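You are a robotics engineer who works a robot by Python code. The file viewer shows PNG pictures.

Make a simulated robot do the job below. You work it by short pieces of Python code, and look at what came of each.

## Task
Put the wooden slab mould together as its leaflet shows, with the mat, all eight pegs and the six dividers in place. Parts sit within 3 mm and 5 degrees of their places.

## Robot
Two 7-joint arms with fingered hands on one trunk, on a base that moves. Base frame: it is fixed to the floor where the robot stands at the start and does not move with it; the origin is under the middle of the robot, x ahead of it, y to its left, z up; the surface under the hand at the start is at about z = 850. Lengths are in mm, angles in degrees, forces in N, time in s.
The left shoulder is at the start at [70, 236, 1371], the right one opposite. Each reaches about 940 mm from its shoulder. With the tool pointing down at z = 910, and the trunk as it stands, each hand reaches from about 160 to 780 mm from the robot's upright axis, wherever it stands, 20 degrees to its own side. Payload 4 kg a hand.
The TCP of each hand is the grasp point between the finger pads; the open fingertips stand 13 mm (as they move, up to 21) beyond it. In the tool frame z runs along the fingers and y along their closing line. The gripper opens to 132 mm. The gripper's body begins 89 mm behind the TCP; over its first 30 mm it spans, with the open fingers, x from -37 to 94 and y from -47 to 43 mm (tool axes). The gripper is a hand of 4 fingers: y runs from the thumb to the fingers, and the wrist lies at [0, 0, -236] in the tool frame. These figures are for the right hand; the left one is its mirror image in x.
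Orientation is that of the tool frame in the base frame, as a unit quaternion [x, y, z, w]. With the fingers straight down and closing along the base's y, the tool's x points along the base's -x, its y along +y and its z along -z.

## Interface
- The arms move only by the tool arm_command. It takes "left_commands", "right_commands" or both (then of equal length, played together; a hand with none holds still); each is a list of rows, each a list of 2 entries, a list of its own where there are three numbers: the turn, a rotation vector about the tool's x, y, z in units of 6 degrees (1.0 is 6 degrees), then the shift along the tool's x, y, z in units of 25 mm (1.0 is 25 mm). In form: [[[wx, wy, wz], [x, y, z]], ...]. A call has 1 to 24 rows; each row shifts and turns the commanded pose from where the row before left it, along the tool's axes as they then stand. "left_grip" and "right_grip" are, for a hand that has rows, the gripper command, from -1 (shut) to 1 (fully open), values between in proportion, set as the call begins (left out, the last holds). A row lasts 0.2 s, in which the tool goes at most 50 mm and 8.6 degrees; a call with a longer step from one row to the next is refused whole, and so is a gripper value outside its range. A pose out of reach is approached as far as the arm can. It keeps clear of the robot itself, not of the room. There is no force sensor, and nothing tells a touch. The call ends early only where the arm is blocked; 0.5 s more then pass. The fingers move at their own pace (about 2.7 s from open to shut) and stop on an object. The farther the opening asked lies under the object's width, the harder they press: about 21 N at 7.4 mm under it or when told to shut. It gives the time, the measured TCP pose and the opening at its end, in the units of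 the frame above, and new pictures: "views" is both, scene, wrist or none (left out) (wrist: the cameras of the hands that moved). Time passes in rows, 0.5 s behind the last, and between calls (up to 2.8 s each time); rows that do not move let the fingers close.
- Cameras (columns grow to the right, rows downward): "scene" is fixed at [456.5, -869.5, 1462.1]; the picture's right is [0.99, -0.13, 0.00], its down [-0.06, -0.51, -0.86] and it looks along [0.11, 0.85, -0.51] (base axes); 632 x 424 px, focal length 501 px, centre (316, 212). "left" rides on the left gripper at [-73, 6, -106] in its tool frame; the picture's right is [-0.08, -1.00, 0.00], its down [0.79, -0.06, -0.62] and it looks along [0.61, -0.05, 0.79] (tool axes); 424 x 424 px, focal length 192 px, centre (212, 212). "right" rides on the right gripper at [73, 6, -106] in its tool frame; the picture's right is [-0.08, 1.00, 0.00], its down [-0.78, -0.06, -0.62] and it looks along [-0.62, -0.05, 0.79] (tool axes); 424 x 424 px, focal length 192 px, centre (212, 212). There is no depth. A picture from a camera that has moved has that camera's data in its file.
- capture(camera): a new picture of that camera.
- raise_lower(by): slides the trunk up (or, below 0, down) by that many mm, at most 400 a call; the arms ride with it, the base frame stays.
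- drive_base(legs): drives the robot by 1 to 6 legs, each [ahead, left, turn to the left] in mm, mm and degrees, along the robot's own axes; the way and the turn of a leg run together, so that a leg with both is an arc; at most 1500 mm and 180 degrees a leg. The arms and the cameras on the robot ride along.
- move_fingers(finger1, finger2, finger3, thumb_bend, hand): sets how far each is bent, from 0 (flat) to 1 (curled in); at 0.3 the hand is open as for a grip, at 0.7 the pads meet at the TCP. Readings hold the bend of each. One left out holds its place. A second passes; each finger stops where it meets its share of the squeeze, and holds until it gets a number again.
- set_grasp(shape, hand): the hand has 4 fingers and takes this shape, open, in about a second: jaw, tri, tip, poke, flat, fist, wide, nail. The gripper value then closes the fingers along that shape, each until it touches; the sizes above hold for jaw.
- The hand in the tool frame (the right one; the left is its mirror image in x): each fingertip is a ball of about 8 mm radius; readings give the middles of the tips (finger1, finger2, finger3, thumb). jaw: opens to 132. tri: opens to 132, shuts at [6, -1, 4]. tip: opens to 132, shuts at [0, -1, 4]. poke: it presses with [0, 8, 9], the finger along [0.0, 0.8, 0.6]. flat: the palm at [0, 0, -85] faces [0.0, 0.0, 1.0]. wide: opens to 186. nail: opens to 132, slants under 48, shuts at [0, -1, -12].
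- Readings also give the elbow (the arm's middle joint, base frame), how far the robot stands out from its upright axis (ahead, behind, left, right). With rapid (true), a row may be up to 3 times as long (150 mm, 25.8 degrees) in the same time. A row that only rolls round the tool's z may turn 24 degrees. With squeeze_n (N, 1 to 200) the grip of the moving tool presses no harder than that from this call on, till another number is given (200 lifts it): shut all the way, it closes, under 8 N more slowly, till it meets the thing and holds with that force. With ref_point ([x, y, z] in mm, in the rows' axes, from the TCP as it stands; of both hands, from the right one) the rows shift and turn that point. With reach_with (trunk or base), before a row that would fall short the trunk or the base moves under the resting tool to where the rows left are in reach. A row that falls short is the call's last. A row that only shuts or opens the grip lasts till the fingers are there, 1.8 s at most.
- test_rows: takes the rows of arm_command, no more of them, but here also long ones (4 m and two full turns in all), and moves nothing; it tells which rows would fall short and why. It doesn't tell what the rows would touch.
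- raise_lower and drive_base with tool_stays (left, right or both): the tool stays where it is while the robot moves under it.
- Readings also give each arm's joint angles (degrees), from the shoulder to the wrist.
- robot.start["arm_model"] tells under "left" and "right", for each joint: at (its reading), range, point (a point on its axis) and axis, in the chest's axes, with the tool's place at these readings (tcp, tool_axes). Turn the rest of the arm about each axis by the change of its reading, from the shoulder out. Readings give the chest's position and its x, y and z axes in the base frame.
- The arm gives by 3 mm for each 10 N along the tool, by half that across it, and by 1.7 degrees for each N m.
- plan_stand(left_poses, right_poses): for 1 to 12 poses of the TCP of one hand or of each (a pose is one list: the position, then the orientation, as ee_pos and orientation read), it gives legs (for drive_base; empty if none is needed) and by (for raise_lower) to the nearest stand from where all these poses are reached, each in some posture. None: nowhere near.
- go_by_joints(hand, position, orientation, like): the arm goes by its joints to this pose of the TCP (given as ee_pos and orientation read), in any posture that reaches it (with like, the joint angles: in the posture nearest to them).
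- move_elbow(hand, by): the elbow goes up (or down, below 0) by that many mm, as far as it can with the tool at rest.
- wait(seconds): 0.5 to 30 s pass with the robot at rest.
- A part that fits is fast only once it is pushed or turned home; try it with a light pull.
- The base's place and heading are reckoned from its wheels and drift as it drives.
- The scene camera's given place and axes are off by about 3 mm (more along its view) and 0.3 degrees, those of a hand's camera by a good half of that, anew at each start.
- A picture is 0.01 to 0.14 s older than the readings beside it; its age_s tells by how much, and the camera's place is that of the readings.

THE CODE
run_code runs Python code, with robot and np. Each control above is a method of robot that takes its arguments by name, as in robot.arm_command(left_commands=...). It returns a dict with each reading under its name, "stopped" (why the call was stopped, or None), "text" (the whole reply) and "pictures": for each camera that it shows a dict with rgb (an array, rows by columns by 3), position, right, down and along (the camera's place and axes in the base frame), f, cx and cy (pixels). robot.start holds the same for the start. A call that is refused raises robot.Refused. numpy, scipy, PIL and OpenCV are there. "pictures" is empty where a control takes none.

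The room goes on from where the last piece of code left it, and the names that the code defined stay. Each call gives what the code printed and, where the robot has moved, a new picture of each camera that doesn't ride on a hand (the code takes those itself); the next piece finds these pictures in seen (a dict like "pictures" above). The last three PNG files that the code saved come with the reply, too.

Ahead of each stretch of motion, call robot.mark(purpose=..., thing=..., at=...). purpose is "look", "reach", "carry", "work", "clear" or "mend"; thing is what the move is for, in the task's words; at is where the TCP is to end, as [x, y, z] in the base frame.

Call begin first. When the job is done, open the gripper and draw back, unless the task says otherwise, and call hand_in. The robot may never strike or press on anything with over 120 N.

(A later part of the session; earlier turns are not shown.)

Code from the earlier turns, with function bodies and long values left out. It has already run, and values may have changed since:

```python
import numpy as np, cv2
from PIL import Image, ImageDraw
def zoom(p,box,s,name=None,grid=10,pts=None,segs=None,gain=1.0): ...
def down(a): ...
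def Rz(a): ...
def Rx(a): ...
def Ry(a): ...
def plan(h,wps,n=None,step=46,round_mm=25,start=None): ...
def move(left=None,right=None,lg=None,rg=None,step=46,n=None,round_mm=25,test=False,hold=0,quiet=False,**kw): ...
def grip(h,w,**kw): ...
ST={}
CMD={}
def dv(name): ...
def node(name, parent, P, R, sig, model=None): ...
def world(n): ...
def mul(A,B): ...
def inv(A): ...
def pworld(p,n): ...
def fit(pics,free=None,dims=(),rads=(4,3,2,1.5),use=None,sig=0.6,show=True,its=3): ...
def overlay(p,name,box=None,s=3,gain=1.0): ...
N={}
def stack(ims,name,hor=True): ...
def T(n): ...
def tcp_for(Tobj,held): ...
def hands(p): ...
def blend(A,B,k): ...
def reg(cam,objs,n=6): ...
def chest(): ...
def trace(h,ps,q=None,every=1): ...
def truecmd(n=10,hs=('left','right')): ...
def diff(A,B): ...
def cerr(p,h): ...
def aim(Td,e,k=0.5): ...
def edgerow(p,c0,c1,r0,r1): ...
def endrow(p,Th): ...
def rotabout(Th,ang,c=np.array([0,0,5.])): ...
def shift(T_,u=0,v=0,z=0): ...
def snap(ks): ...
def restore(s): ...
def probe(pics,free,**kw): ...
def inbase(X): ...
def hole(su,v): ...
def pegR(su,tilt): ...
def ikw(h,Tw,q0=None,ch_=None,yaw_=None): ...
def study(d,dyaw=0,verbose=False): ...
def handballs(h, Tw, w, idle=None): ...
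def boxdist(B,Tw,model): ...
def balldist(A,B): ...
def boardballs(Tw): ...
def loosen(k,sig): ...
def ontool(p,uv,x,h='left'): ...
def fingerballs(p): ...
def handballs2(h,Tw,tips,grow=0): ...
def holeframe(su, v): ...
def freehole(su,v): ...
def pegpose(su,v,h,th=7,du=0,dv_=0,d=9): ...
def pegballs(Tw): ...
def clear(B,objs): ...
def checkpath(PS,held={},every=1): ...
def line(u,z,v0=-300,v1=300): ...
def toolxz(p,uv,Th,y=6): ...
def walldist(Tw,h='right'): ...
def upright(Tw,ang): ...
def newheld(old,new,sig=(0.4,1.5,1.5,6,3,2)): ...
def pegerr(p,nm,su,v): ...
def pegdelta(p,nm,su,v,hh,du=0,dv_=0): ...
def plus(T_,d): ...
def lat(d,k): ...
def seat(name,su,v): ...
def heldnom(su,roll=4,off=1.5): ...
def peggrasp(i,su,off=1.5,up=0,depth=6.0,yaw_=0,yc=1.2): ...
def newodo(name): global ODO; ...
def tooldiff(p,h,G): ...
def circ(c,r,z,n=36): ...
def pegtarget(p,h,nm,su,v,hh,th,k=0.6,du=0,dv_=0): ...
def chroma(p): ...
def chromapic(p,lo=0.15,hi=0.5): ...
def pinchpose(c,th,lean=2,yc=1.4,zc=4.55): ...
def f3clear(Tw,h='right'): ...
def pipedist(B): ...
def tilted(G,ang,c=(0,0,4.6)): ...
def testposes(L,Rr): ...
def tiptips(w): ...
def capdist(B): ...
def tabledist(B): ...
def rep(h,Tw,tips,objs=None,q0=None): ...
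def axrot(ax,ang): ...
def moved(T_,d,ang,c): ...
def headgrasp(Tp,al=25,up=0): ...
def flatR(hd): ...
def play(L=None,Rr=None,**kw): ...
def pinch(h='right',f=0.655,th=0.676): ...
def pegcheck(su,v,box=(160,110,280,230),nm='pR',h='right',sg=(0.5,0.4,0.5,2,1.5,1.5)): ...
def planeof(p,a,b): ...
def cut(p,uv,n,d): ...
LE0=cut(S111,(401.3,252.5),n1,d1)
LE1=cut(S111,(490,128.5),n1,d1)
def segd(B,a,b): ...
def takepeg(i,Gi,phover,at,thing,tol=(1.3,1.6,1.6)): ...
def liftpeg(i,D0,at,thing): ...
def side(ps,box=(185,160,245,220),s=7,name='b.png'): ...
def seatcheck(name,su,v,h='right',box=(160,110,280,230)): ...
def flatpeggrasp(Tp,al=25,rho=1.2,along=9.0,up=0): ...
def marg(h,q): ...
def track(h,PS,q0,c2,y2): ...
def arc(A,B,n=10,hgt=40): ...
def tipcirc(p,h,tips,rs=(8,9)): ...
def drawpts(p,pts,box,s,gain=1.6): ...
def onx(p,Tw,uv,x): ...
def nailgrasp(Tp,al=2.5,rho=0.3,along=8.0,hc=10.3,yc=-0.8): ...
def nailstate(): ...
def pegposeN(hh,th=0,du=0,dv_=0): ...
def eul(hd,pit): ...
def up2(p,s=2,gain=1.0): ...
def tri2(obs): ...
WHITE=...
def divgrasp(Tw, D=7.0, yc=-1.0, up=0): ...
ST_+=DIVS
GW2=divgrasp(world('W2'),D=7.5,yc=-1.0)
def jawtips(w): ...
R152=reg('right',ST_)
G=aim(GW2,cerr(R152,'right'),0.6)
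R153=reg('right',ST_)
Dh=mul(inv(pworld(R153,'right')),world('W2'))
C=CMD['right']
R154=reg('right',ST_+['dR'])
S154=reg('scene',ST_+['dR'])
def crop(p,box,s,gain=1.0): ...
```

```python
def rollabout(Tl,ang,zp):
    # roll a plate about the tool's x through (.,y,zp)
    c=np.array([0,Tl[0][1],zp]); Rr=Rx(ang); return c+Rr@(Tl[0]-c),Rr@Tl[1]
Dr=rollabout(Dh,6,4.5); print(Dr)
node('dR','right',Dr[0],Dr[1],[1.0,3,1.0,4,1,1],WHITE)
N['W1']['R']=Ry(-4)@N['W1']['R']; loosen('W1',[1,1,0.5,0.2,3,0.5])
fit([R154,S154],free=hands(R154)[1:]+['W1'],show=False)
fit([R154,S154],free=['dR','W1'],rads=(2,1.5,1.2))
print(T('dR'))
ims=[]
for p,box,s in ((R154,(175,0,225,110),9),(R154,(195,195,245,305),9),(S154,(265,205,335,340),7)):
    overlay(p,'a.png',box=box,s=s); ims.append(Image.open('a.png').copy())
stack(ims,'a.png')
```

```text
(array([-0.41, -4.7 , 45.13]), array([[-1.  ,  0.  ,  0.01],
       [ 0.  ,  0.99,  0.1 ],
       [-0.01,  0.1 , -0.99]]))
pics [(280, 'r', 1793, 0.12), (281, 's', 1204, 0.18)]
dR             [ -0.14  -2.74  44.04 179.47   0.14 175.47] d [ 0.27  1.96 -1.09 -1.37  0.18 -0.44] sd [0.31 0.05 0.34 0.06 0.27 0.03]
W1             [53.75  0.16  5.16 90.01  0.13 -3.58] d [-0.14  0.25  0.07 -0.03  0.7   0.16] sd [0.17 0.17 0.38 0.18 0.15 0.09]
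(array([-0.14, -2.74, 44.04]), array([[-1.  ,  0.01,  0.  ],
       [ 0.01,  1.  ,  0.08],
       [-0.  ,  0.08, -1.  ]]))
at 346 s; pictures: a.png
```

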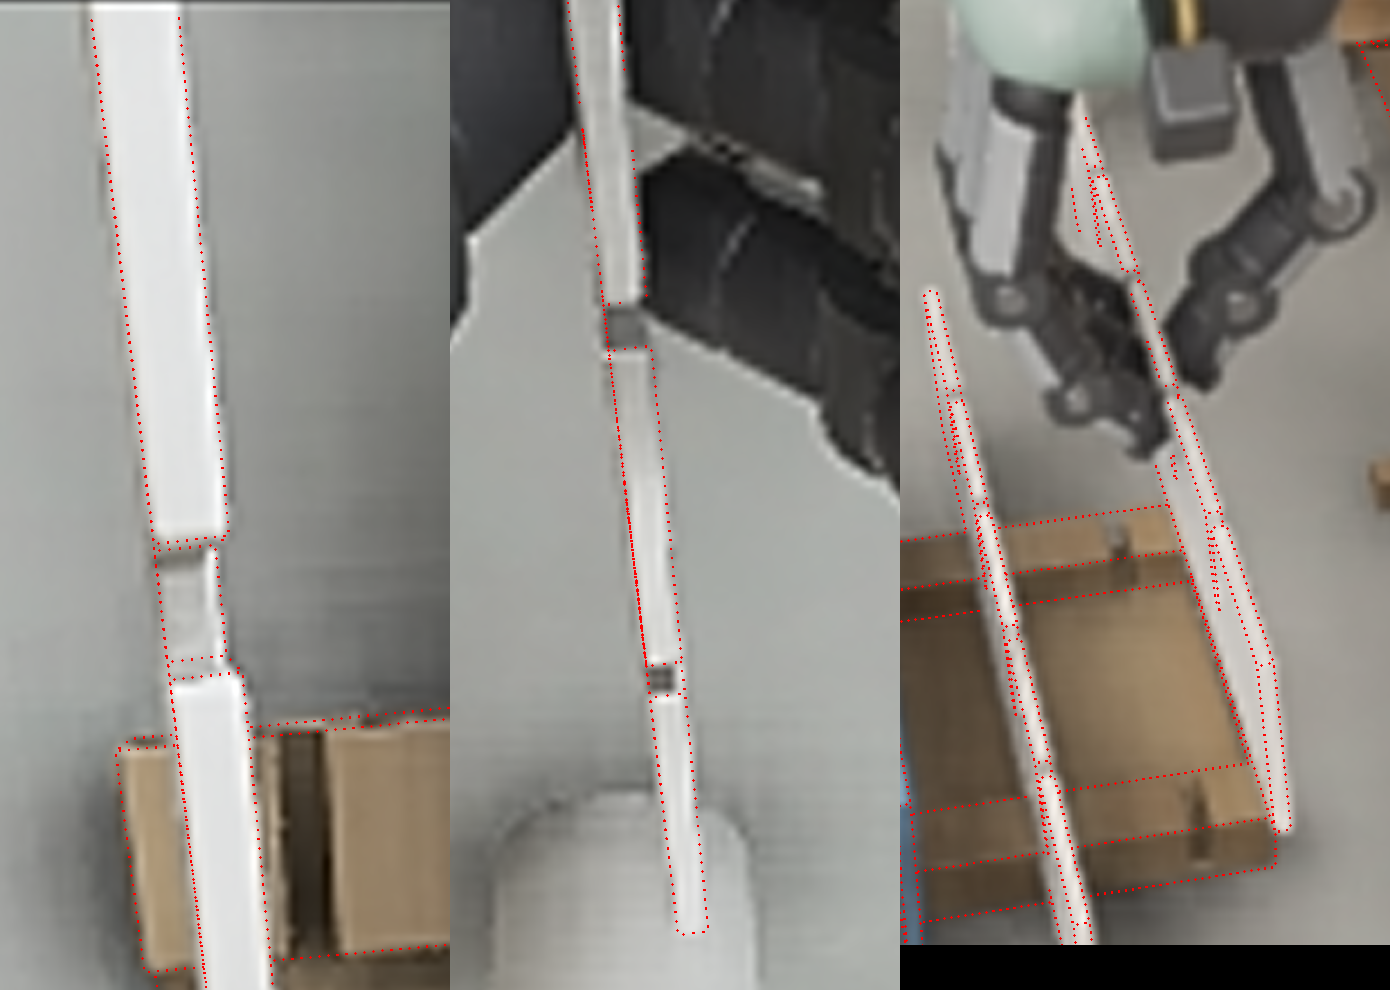

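```python
def slotpts(su):
    Bw=world('base'); out=[]
    for e in ('endL','endR'):
        P_,R_=world(e); c=[P_+R_@[s*dv('sa'),dv('t')/2-dv('sdp'),dv('He')] for s in (1,-1)]
        out.append(max(c,key=lambda q:su*((q-Bw[0])@Bw[1][:,0])))
    return out
def inb(P_): Bw=world('base'); return (P_-Bw[0])@Bw[1]
for su in (1,-1): print([inb(q) for q in slotpts(su)])
print(inb(world('matB')[0]),dv('Mt'))
def whitepose(su,h,du=0,dv_=0):
    a,b=slotpts(su); x=a-b; x[2]=0; x/=np.linalg.norm(x); R=np.c_[x,np.cross([0,0,1],x),[0,0,1]]
    Bw=world('base'); return (a+b)/2+[0,0,h]+Bw[1]@[du,dv_,0],R
Tt=tcp_for(whitepose(1,8),'dR'); print(Tt)
C=CMD['right']
def plateballs(Tw,L):
    return np.array([np.r_[Tw[0]+Tw[1]@[x,0,z],2] for x in np.linspace(-L/2+2,L/2-2,25) for z in (2,24,46)])
wr=[(C[0]+[25,15,28],blend(C,Tt,0.2)[1]),(np.array([660,40,1000.]),blend(C,Tt,0.8)[1]),plus(Tt,[0,0,16]),Tt]
PR=plan('right',wr,step=34,round_mm=14); print(len(PR))
for P_ in PR:
    B=handballs2('right',P_,ST['right_fingertips']); Bp=plateballs(mul(P_,T('dR')),dv('Lw'))
    print(P_[0].round(),clear(B,ST_),'plate',clear(Bp,ST_),'pipe %.0f leaflet %.0f %.0f'%(pipedist(Bp),segd(B,LE0,LE1),segd(Bp,LE0,LE1)))
testposes(None,PR+[plus(Tt,[0,0,-58])])
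```

```text
[array([ 27.07, 124.72,  79.51]), array([  26.11, -124.74,   79.39])]
[array([-26.9 , 124.86,  79.62]), array([ -27.86, -124.44,   79.43])]
[-0.81 -0.31 26.44] 3.7586806462405025
(array([734.2 , 203.79, 981.93]), array([[ 0.06, -0.99, -0.08],
       [-1.  , -0.06, -0.01],
       [ 0.  ,  0.08, -1.  ]]))
16
[ 525. -181.  972.] W1 66.4 plate W1 53.6 pipe 151 leaflet 247 230
[ 542. -169.  988.] W1 90.2 plate W1 77.0 pipe 142 leaflet 237 221
[ 558. -142.  992.] W1 104.9 plate rack 86.0 pipe 118 leaflet 213 205
[ 574. -113.  993.] W1 119.0 plate endR 67.1 pipe 97 leaflet 191 189
[590. -85. 994.] sideA 116.9 plate qNRe 39.0 pipe 81 leaflet 171 174
[606. -56. 996.] sideA 90.5 plate qNRe 22.3 pipe 73 leaflet 155 159
[622. -27. 997.] sideA 69.0 plate qNRe 19.8 pipe 75 leaflet 143 144
[638.   1. 998.] sideA 57.7 plate qNRe 24.2 pipe 87 leaflet 137 130
[ 654.   30. 1000.] endR 57.5 plate endR 25.6 pipe 105 leaflet 137 115
[ 669.   59. 1000.] endR 57.1 plate endR 25.8 pipe 121 leaflet 146 101
[682.  89. 999.] endR 57.4 plate endR 25.5 pipe 137 leaflet 160 91
[696. 119. 999.] endR 58.9 plate endR 25.1 pipe 152 leaflet 161 90
[709. 149. 999.] endR 70.5 plate endR 24.7 pipe 168 leaflet 167 100
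[723. 179. 998.] sideB 76.5 plate endR 24.4 pipe 183 leaflet 177 118
[733. 202. 995.] sideB 66.2 plate endL 20.7 pipe 195 leaflet 188 135
[734. 204. 982.] sideB 55.5 plate endL 8.3 pipe 197 leaflet 186 135
every row is in reach
at 346 s; pictures: scene
```

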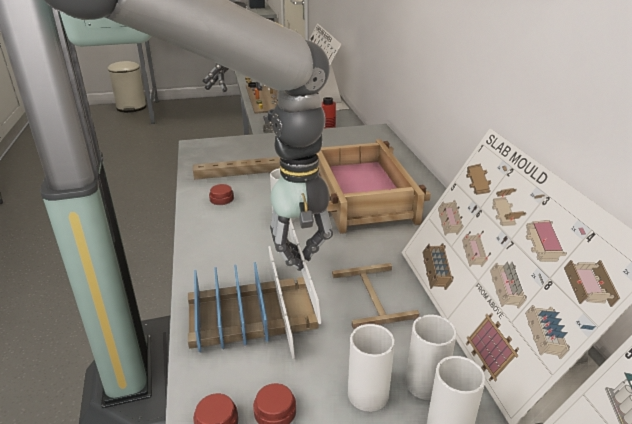

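```python
PR=PR[:-1]+[plus(Tt,[0,0,5]),Tt]
play(None,PR)
print(ST['right_fingertips'])
R155=reg('right',ST_+['dR']); S155=reg('scene',ST_+['dR']); L155=reg('left',ST_+['dR'])
fit([R155],free=hands(R155)[1:]); 
overlay(R155,'a.png',s=2); overlay(S155,'b.png',box=(340,110,440,230),s=7); overlay(L155,'c.png',box=(290,160,380,270),s=8)
```

```text
right pos [734.89 202.32 981.4 ] err [ 0.69 -1.47 -0.53] rot [-0.14 -0.31  0.13] w 1.3 q [89, 23, -113, 74, -69, 9, -33]
[[23.3, 7.2, 4.8], [-0.7, 6.9, 4.7], [-23.3, 7.5, 5.3], [-0.2, -7.8, 2.4]]
pics [(282, 'r', 1245, 0.19)]
right@350.60   [735.   206.79 981.72 -85.93  -0.28 175.58] d [-0.01  1.07 -0.39  0.05  0.18  0.09] sd [0.07 0.28 0.08 0.05 0.04 0.03]
at 351 s; pictures: scene, a.png, b.png, c.png
```

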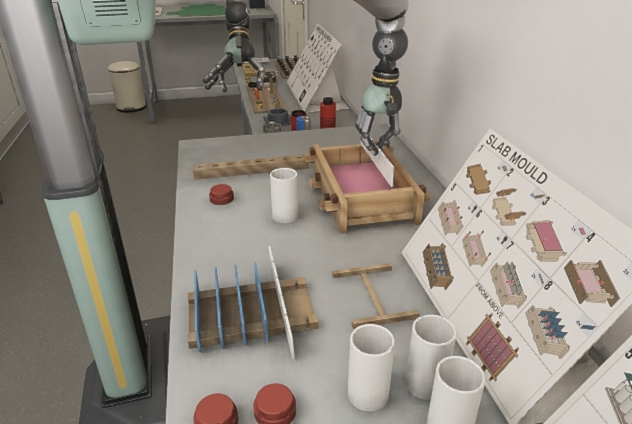

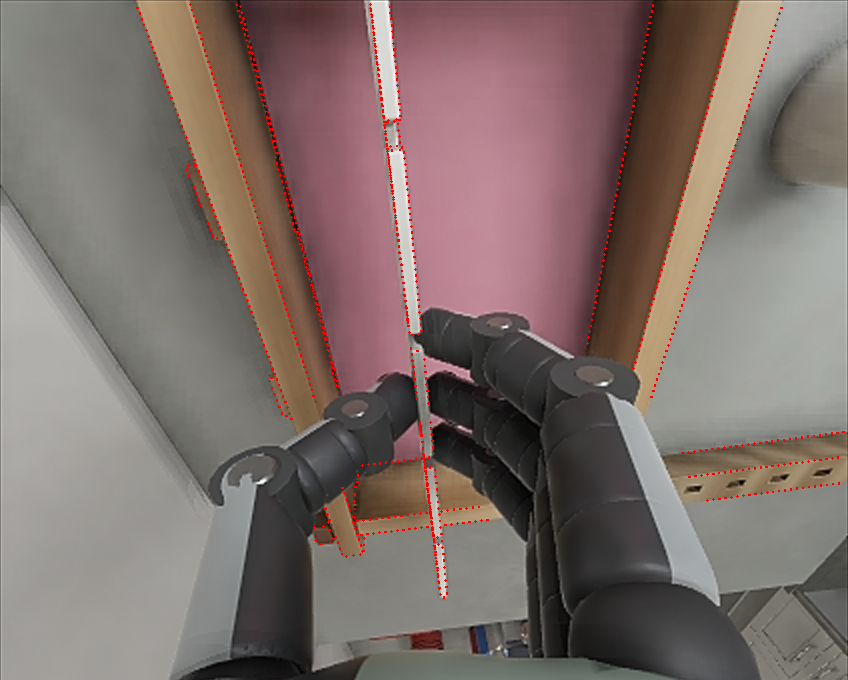

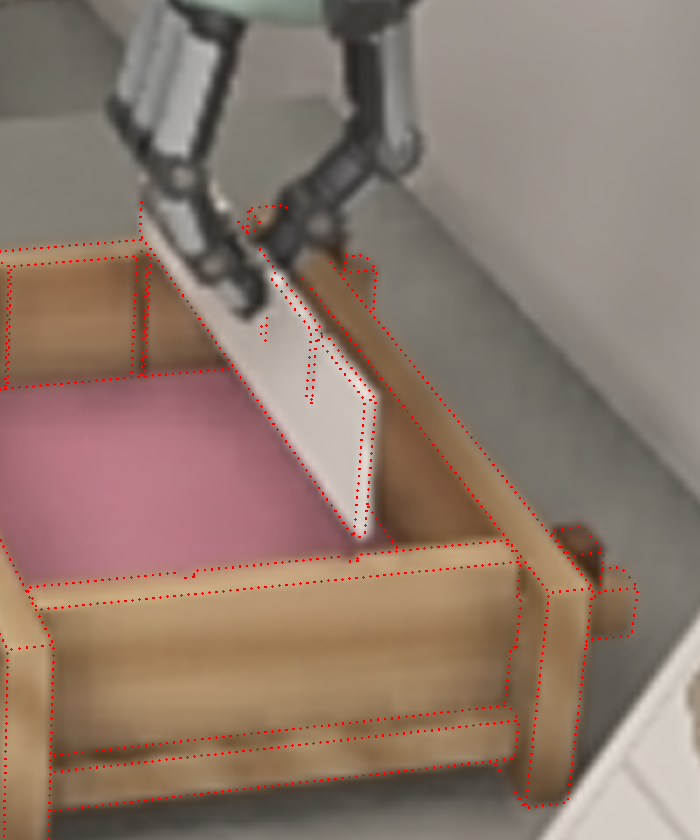

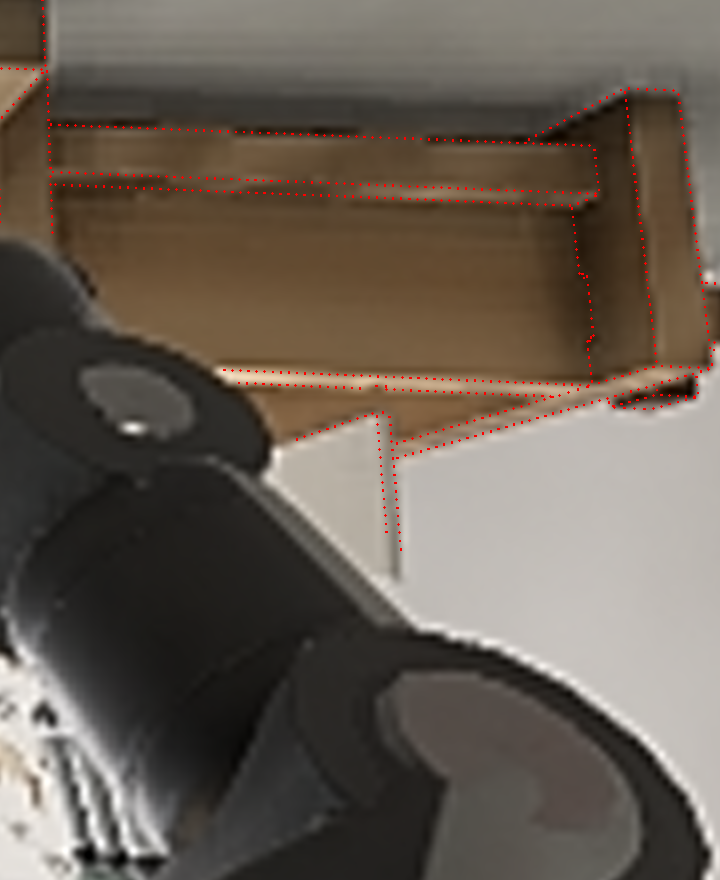

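```python
Dr=rollabout(T('dR'),1.8,-3.7)
node('dR','right',Dr[0],Dr[1],[0.6,2,0.7,2,0.6,0.6],WHITE)
fit([L155],free=hands(L155)[:1],show=False)
fit([R155,S155,L155],free=['dR']+hands(R155),rads=(1.5,1.2,1.2))
def whiteerr(p,su,nm='dR'):
    Tw=pworld(p,nm); F=whitepose(su,0); D=mul(inv(F),Tw); Lh=dv('Lw')/2
    a=D[0]+D[1][:,0]*Lh; b=D[0]-D[1][:,0]*Lh
    if a[0]<b[0]: a,b=b,a
    roll=np.degrees(-D[1][1,2])
    print('corner L: du %.2f h %.2f | corner R: du %.2f h %.2f | dv %.2f | top leans +u %.2f deg'%(-a[1],a[2],-b[1],b[2],D[0][0],roll)); return D
whiteerr(R155,1)
def views(pR,pS=None,pL=None):
    ims=[]
    for p,box,s in ((pR,(175,0,225,110),8),(pR,(195,195,245,305),8),(pS,(355,130,410,220),9),(pL,(315,195,360,250),14)):
        if p is None: continue
        overlay(p,'a.png',box=box,s=s); ims.append(Image.open('a.png').copy())
    stack(ims,'a.png')
views(R155,S155,L155)
```

```text
pics [(282, 'r', 974, 0.17), (283, 's', 1257, 0.18), (284, 'l', 446, 0.21)]
dR             [ -0.25  -4.03  44.33 179.37   0.32 173.91] d [-0.11  0.21  0.31 -0.23 -0.2  -0.09] sd [0.33 0.13 0.34 0.14 0.2  0.04]
left@350.60    [ 420.35  621.66 1011.58  -89.91  -40.23  179.81] d [-0.44 -0.02  0.68  0.02  0.14  0.03] sd [0.46 0.41 0.37 0.06 0.04 0.05]
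right@350.60   [734.99 206.85 981.71 -85.93  -0.29 175.59] d [-0.02  1.13 -0.4   0.04  0.18  0.08] sd [0.07 0.28 0.08 0.05 0.04 0.03]
corner L: du 1.72 h 7.58 | corner R: du 2.98 h 7.22 | dv 0.03 | top leans +u -1.68 deg
at 351 s; pictures: a.png
```

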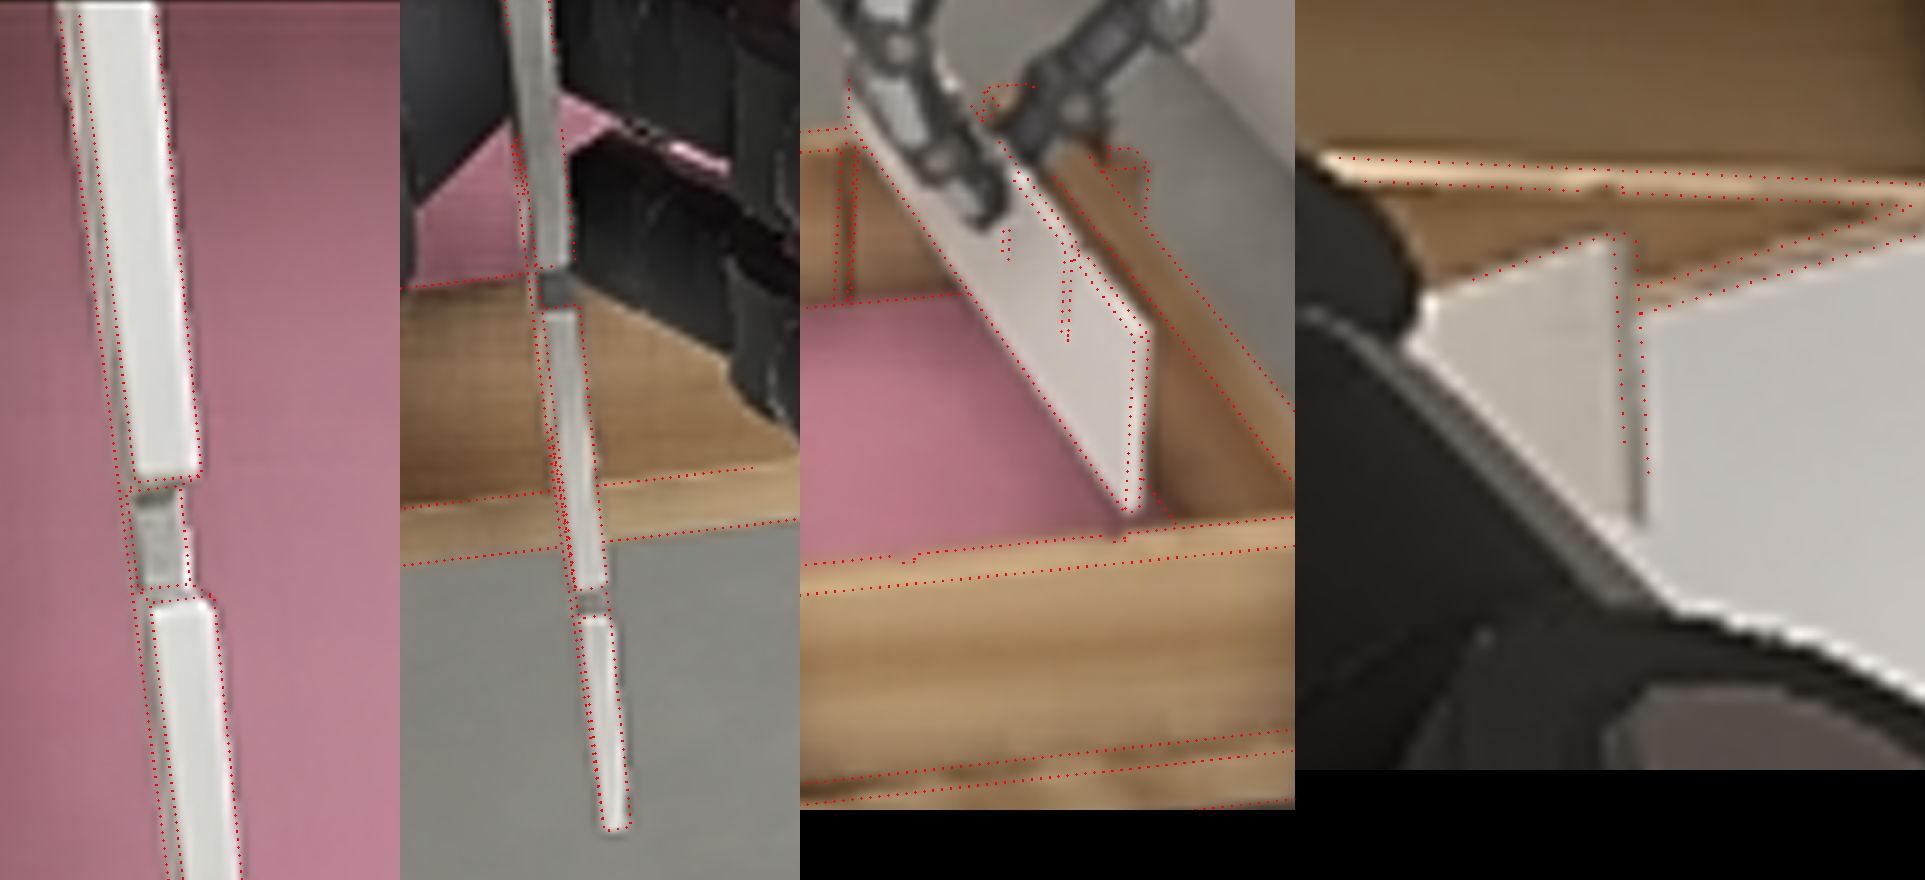

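```python
Tt=aim(tcp_for(whitepose(1,2.5),'dR'),cerr(R155,'right'),0.6); print(cerr(R155,'right'),diff(Tt,CMD['right']))
move(right=[Tt],n=2)
def whitecheck(su,sg=(0.3,0.6,0.3,0.8,0.3,0.2)):
    ob=ST_+['dR']; pR,pS,pL=reg('right',ob),reg('scene',ob),reg('left',ob)
    fit([pR],free=hands(pR)[1:],show=False); fit([pL],free=hands(pL)[:1],show=False,use=None)
    loosen('dR',sg); fit([pR,pS,pL],free=['dR']+hands(pR),rads=(1.5,1.2,1.2),show=False)
    print('in hand',T('dR')[0],'roll %.2f'%np.degrees(T('dR')[1][1,2]),'pitch %.2f'%np.degrees(T('dR')[1][2,0]),'cerr',cerr(pR,'right')); whiteerr(pR,su); print(ST['right_fingertips'])
    return pR,pS,pL
R156,S156,L156=whitecheck(1); views(R156,S156,L156)
```

```text
[ 0.99  0.08 -0.21 -0.1  -0.12  0.21] [-0.65 -0.01 -4.98 -0.24  1.62 -0.2 ]
right pos [736.1  204.12 977.1 ] err [2.55 0.34 0.16] rot [0.04 0.02 0.01] w 0.9 q [88, 21, -113, 70, -70, 11, -34]
in hand [-0.27 -3.71 44.19] roll 5.40 pitch -0.66 cerr [ 1.52  1.17 -0.21 -0.08  0.12  0.08]
corner L: du 1.01 h 3.25 | corner R: du 0.10 h 1.91 | dv 1.06 | top leans +u 0.87 deg
[[23.3, 7.2, 4.8], [-0.7, 6.9, 4.7], [-22.9, 7.2, 4.1], [0.1, -8.8, 3.1]]
at 352 s; pictures: scene, a.png
```

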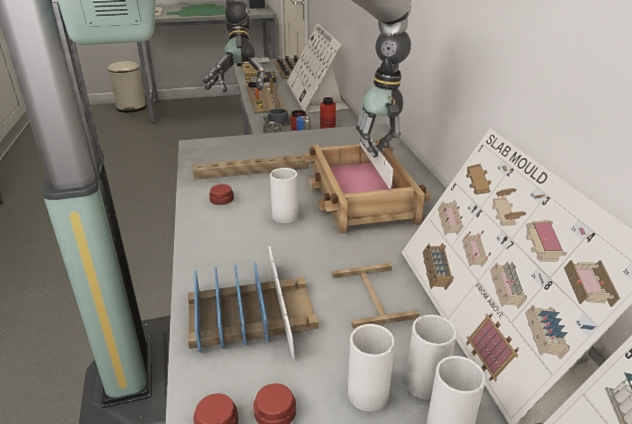

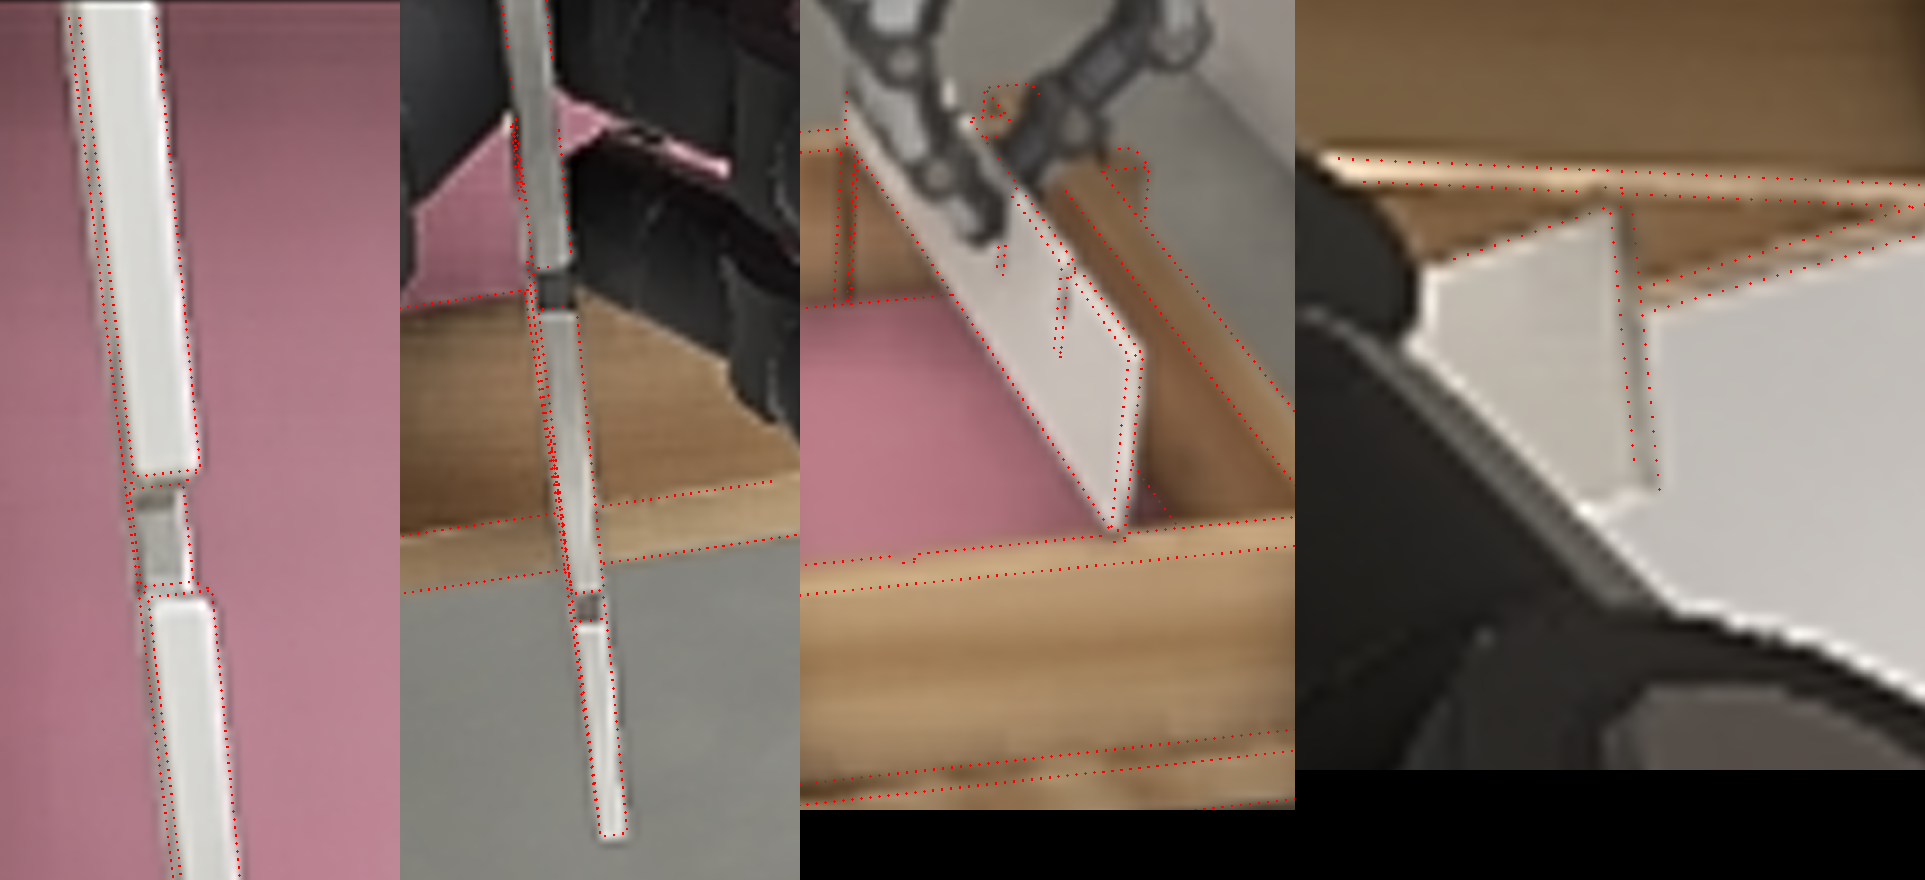

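```python
def deltacmd(p,Tobj,nm='dR',k=1.0,h='right'):
    # command that would bring the held thing to Tobj, if the arm's error stayed as it is (k=1)
    return aim(tcp_for(Tobj,nm),cerr(p,h),k)
T1=deltacmd(R156,whitepose(1,1.5),k=0.8); T2=deltacmd(R156,whitepose(1,-3),k=0.8); print(diff(T2,CMD['right']))
robot.mark(purpose='work',thing='long white divider: slide it down the far slots',at=[734,203,926])
move(right=[T1,T2],n=3,round_mm=0)
R157,S157,L157=whitecheck(1,sg=(0.4,0.8,0.8,1.5,1.0,0.4)); views(R157,S157,L157)
```

```text
[-0.86 -0.67 -5.62 -0.27 -0.87  0.22]
right pos [733.7  203.13 970.7 ] err [ 1.01  0.02 -0.63] rot [-0.    0.07 -0.28] w 0.9 q [88, 22, -114, 71, -69, 10, -34]
in hand [-0.29 -3.03 44.02] roll 4.60 pitch -0.87 cerr [ 0.99  0.49 -0.3  -0.05  0.26 -0.14]
corner L: du -0.88 h -2.35 | corner R: du -1.21 h -3.43 | dv -0.38 | top leans +u 0.96 deg
[[23.3, 7.2, 4.8], [-0.7, 6.9, 4.7], [-22.9, 7.2, 4.1], [0.1, -8.8, 3.1]]
at 353 s; pictures: scene, a.png
```

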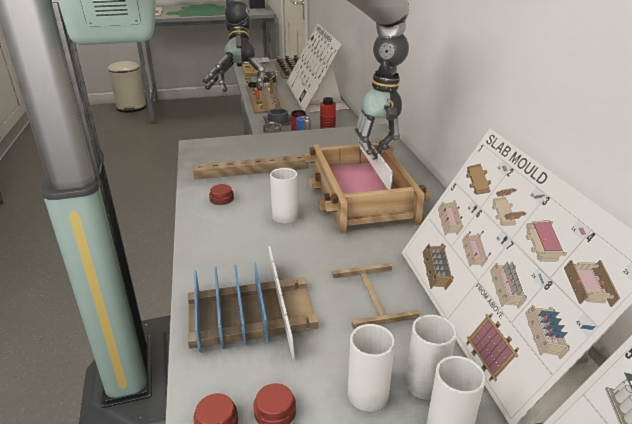

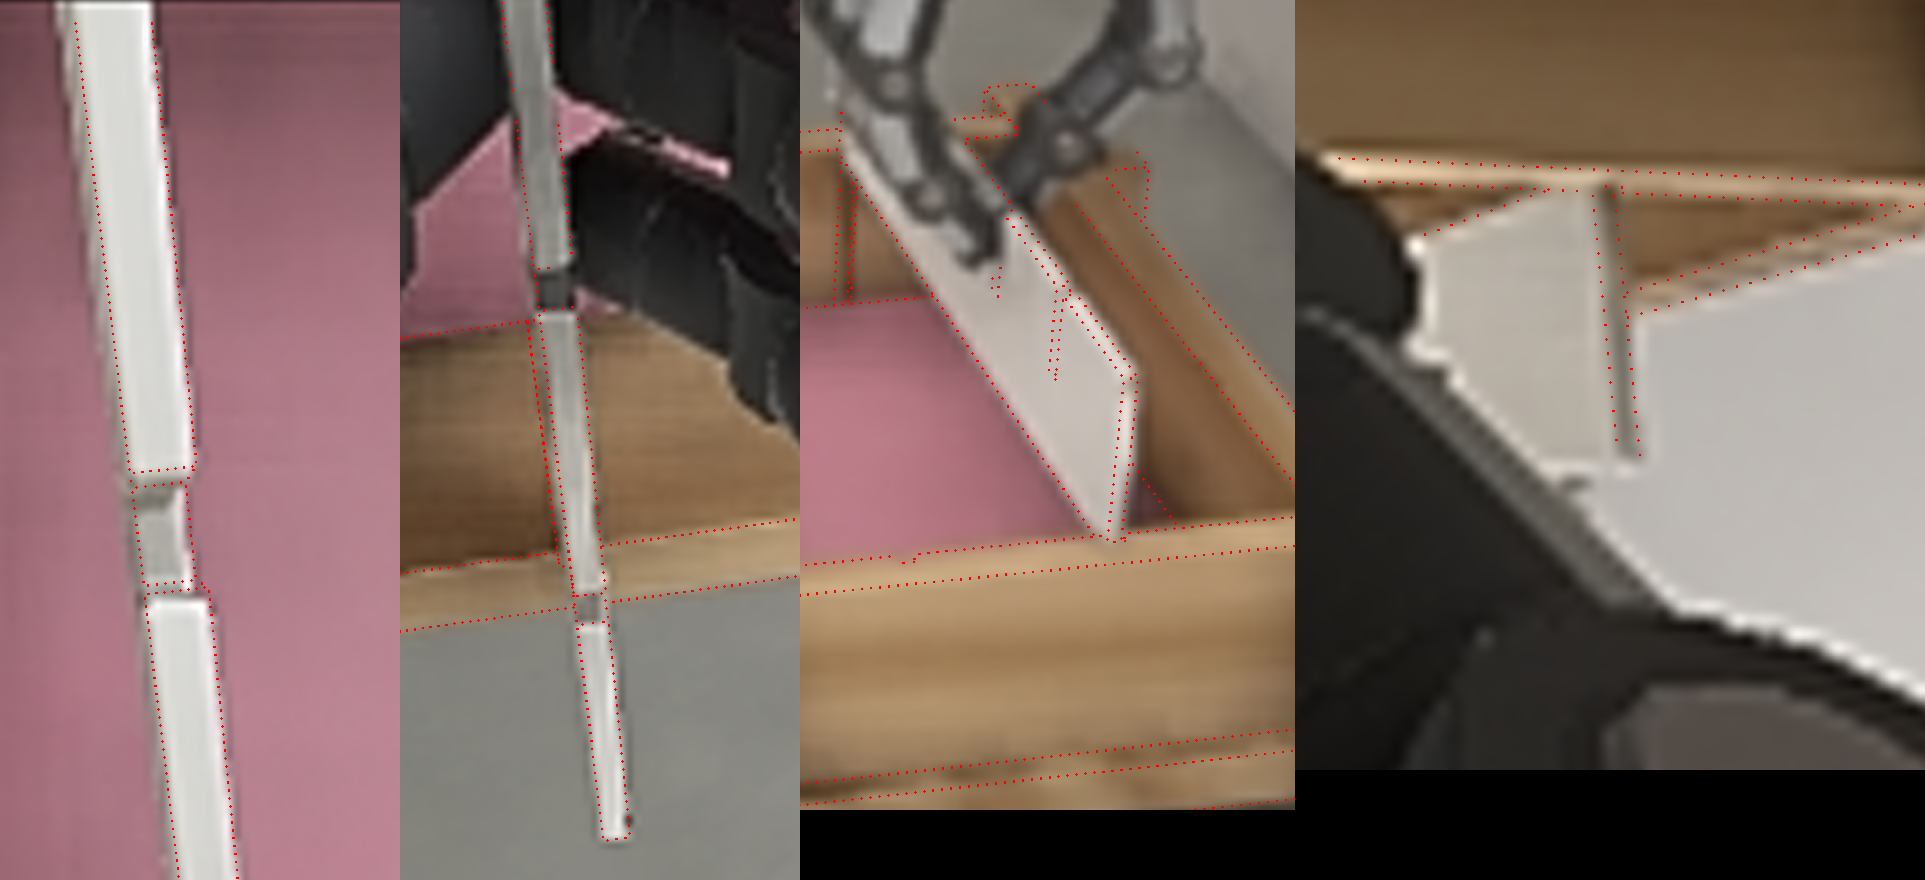

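```python
Dr=rollabout(T('dR'),1.5,-3.7); N['dR']['P'],N['dR']['R']=Dr
move(right=[shift(CMD['right'],z=-14)],n=3)
R158,S158,L158=whitecheck(1,sg=(0.4,0.5,0.8,0.5,1.0,0.3)); views(R158,S158,L158)
```

```text
right pos [733.3  203.73 954.7 ] err [ 0.61  0.62 -2.63] rot [ 0.01  0.07 -0.12] w 0.9 q [86, 21, -114, 70, -68, 9, -34]
in hand [-0.2  -4.14 43.79] roll 5.98 pitch -0.79 cerr [ 0.12  0.73 -1.63 -0.13  0.3  -0.08]
corner L: du -1.12 h -17.84 | corner R: du -0.50 h -18.35 | dv -0.22 | top leans +u -0.37 deg
[[23.3, 7.2, 4.8], [-0.7, 6.9, 4.7], [-22.9, 7.2, 4.1], [0.1, -8.8, 3.1]]
at 354 s; pictures: scene, a.png
```

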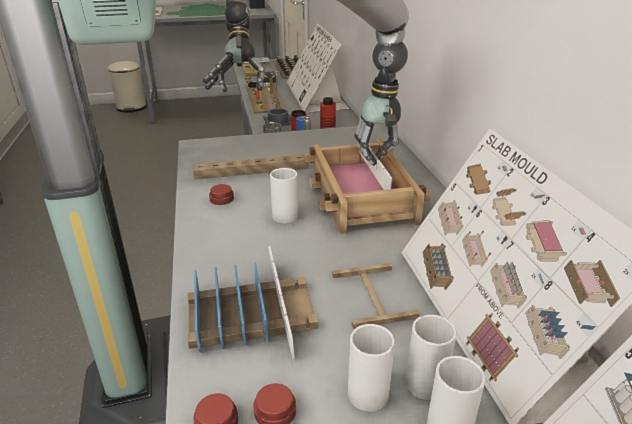

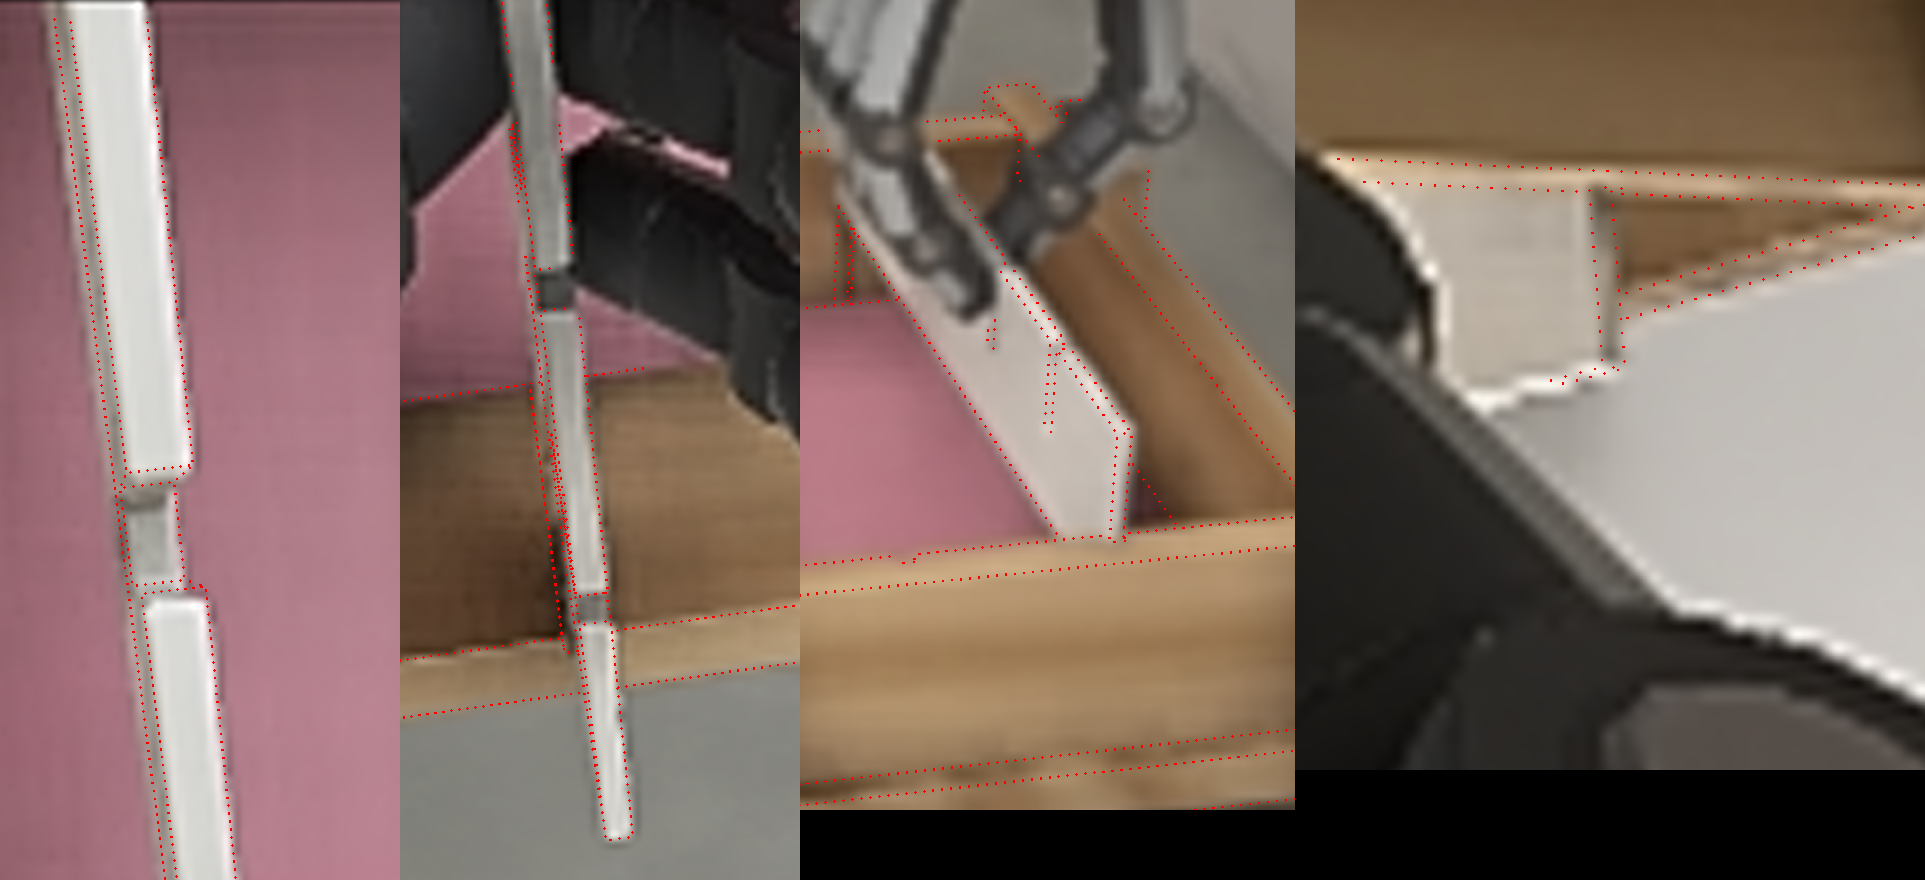

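```python
Tn=shift(CMD['right'],u=0.7,z=-32)
for w in (1,12):
    B=handballs2('right',Tn,jawtips(w)); print(w,[clear(B[i*18:i*18+18],ST_) for i in range(4)],clear(B[72:],ST_))
move(right=[shift(CMD['right'],u=0.7,z=-10),shift(CMD['right'],u=0.7,z=-26),Tn],n=5,round_mm=0)
R159,S159,L159=whitecheck(1,sg=(0.4,0.5,0.8,0.5,1.0,0.3)); overlay(R159,'a.png',s=2)
```

```text
1 ['matB 32.8', 'matB 32.6', 'matB 32.3', 'sideB 14.3'] sideB 85.7
12 ['matB 33.4', 'matB 33.1', 'matB 32.8', 'sideB 12.9'] sideB 85.7
right pos [734.6  203.42 925.7 ] err [1.21 0.26 0.37] rot [ 0.08  0.15 -0.12] w 0.9 q [83, 19, -115, 66, -66, 9, -36]
in hand [-0.26 -3.79 43.83] roll 5.51 pitch -0.56 cerr [ 0.67  0.48  0.11 -0.03  0.29 -0.09]
corner L: du 0.00 h -48.44 | corner R: du 0.17 h -48.30 | dv -0.39 | top leans +u 0.08 deg
[[23.3, 7.2, 4.8], [-0.7, 6.9, 4.7], [-22.9, 7.2, 4.1], [0.1, -8.8, 3.1]]
at 355 s; pictures: scene, a.png
```

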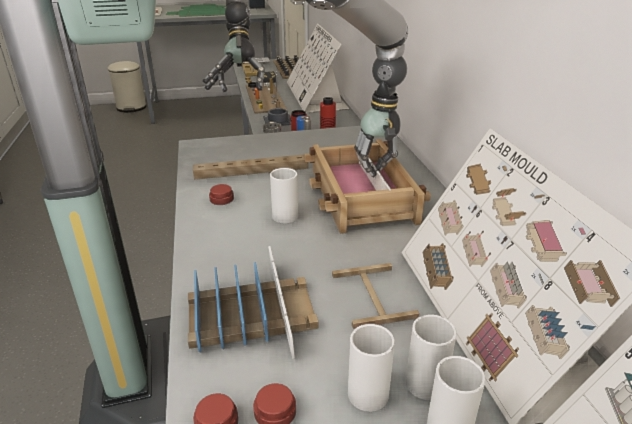

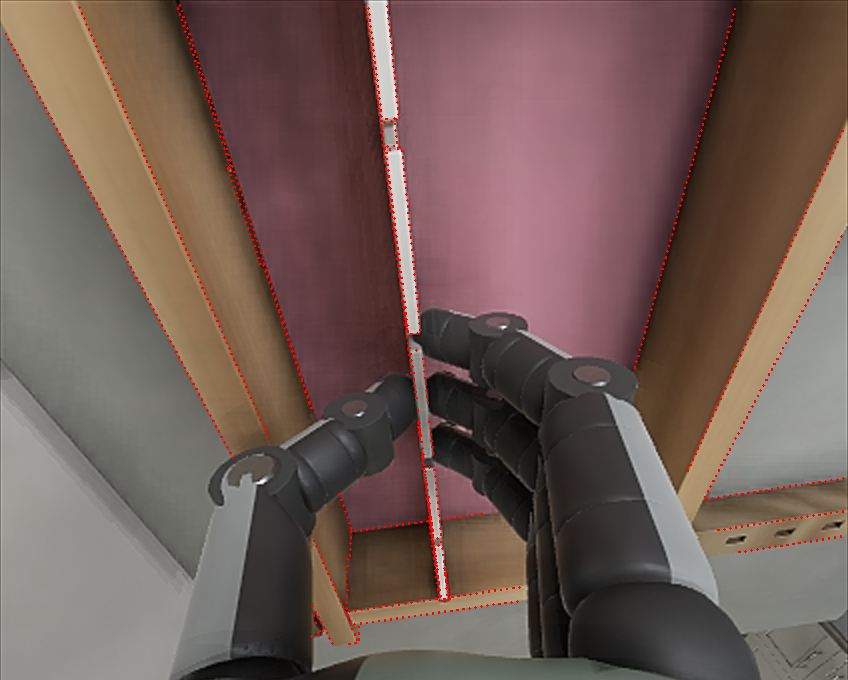

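```python
robot.mark(purpose='clear',thing='long white divider in the far slots',at=[734,203,975])
grip('right',11)
Tw=whitepose(1,-49.2); Tl=mul(inv(world('base')),Tw); node('wF','base',Tl[0],Tl[1],[0.6,1,1.5,0.4,1.2,0.3],WHITE); ST_.append('wF')
R160=reg('right',ST_); S160=reg('scene',ST_); fit([R160],free=hands(R160)[1:],show=False); fit([R160,S160],free=['wF'],rads=(2,1.5,1.2)); whiteerr(R160,1,'wF')
Tw=pworld(R153,'right')
for x in (31,32,33): print('distal',onx(R153,Tw,(260.7,160.5),x),'edge',onx(R153,Tw,(275,160.5),x),'mid',onx(R153,Tw,(308.5,188.5),x+1))
print(mul(inv(Tw),world('W1')))
zoom(R153,(205,130,345,230),7,'a.png',gain=1.3)
```

```text
right pos [733.29 201.93 924.1 ] err [-0.1  -1.23 -1.23] rot [-0.    0.07 -0.28] w 10.6 q [83, 19, -115, 66, -66, 9, -36]
  tips [[22.3, 13.6, 5.7], [-0.3, 13.2, 5.2], [-22.7, 12.8, 5.4], [0.1, -13.8, 3.2]]
pics [(297, 'r', 964, 0.17), (298, 's', 1259, 0.19)]
wF             [26.3  -0.27 30.97 89.81 -0.12  0.27] d [-0.29 -0.26  0.72  0.12  0.27  0.03] sd [0.23 0.51 0.53 0.28 0.29 0.04]
corner L: du -0.35 h -48.22 | corner R: du -0.22 h -48.73 | dv -0.26 | top leans +u 0.27 deg
distal [31.   30.   -8.52] edge [31.   37.32 -9.87] mid [ 32.    42.49 -40.99]
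distal [ 32.    29.47 -10.77] edge [ 32.    36.62 -12.09] mid [ 33.    41.66 -42.54]
distal [ 33.    28.94 -13.01] edge [ 33.    35.93 -14.3 ] mid [ 34.    40.83 -44.08]
(array([-0.51, 35.43, 45.49]), array([[-1.  ,  0.  ,  0.  ],
       [ 0.  ,  1.  ,  0.06],
       [-0.  ,  0.06, -1.  ]]))
at 357 s; pictures: scene, a.png
```

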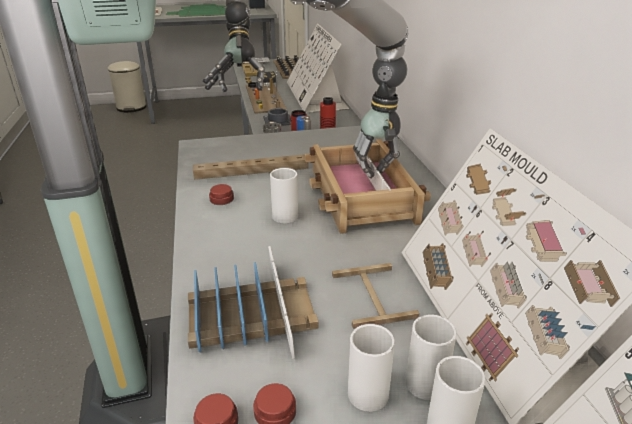

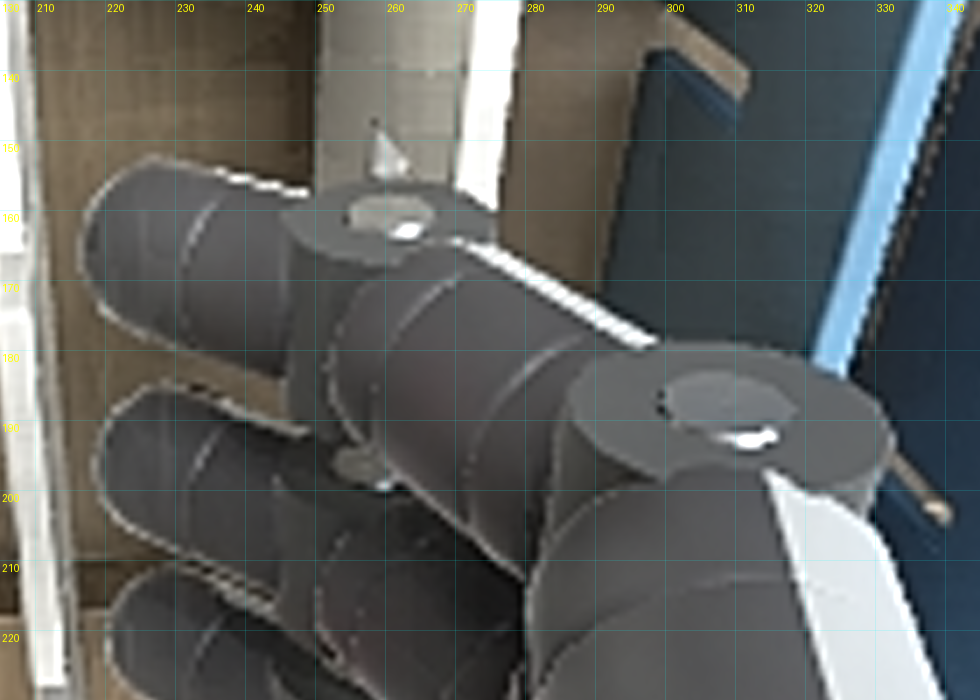

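```python
def divgrasp2(Tw,D=7.2,yc=0.2,roll=2.5,up=0):
    Rw=Rz(np.degrees(np.arctan2(Tw[1][1,0],Tw[1][0,0]))-90); R=Rw@Ry(roll)@down(180)
    c=Tw[0]+Tw[1][:,2]*(dv('Hd')-D)
    return c-R@[0,yc,4.6]+[0,0,up],R
GW1=divgrasp2(world('W1')); print(GW1)
C=CMD['right']
wr=[plus(C,[0,0,42]),(np.array([640,20,975.]),blend(C,GW1,0.5)[1]),plus(GW1,[8,14,50]),plus(GW1,[0,0,22])]
PR=plan('right',wr,step=44,round_mm=16); print(len(PR))
checkpath({'right':PR})
robot.mark(purpose='reach',thing='second long white divider',at=GW1[0].round().tolist())
play(None,PR)
R161=reg('right',ST_); fit([R161],free=hands(R161)[1:]); print(cerr(R161,'right'),probe([R161],['W1','B4']))
overlay(R161,'b.png',s=2)
```

```text
(array([ 477.53, -189.18,  900.72]), array([[ 0.09, -1.  , -0.04],
       [-1.  , -0.09, -0.  ],
       [ 0.  ,  0.04, -1.  ]]))
14
 | r [733. 203. 942.] wF 5.2 pipe 157 | L-R 432
 | r [727. 191. 968.] wF 25.2 pipe 154 | L-R 439
 | r [708. 154. 969.] wF 29.2 pipe 132 | L-R 465
 | r [689. 116. 971.] endR 31.5 pipe 112 | L-R 493
 | r [670.  78. 973.] endR 29.3 pipe 97 | L-R 522
 | r [651.  41. 974.] qNRe 31.3 pipe 93 | L-R 554
 | r [628.   5. 973.] sideA 34.3 pipe 98 | L-R 584
 | r [602. -28. 969.] sideA 59.7 pipe 109 | L-R 609
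 | r [576. -61. 965.] sideA 96.6 pipe 131 | L-R 636
 | r [550. -93. 961.] W1 76.3 pipe 159 | L-R 664
 | r [ 524. -126.  957.] W1 53.0 pipe 191 | L-R 694
 | r [ 498. -159.  953.] W1 37.0 pipe 225 | L-R 725
 | r [ 482. -182.  937.] W1 21.7 pipe 249 | L-R 746
 | r [ 478. -189.  923.] W1 10.0 pipe 252 | L-R 752
right pos [ 479.43 -192.71  922.1 ] err [ 1.89 -3.53 -0.62] rot [0.03 0.34 0.19] w 11.2 q [87, 95, -125, 110, -56, -11, -75]
pics [(299, 'r', 1439, 0.15)]
right@360.50   [ 482.   -190.16  922.36  -84.53   -0.12  177.35] d [ 0.75  0.49 -0.48 -0.07 -0.13 -0.07] sd [0.03 0.04 0.05 0.03 0.02 0.02]
[ 2.7  -2.7  -0.36 -0.13  0.14  0.15] {'W1': array([ 0.36, -0.12,  0.23,  0.04, -0.19, -0.08]), 'B4': array([-0.29,  0.06, -1.09, -0.04,  0.08,  0.03])}
at 361 s; pictures: scene, b.png
```

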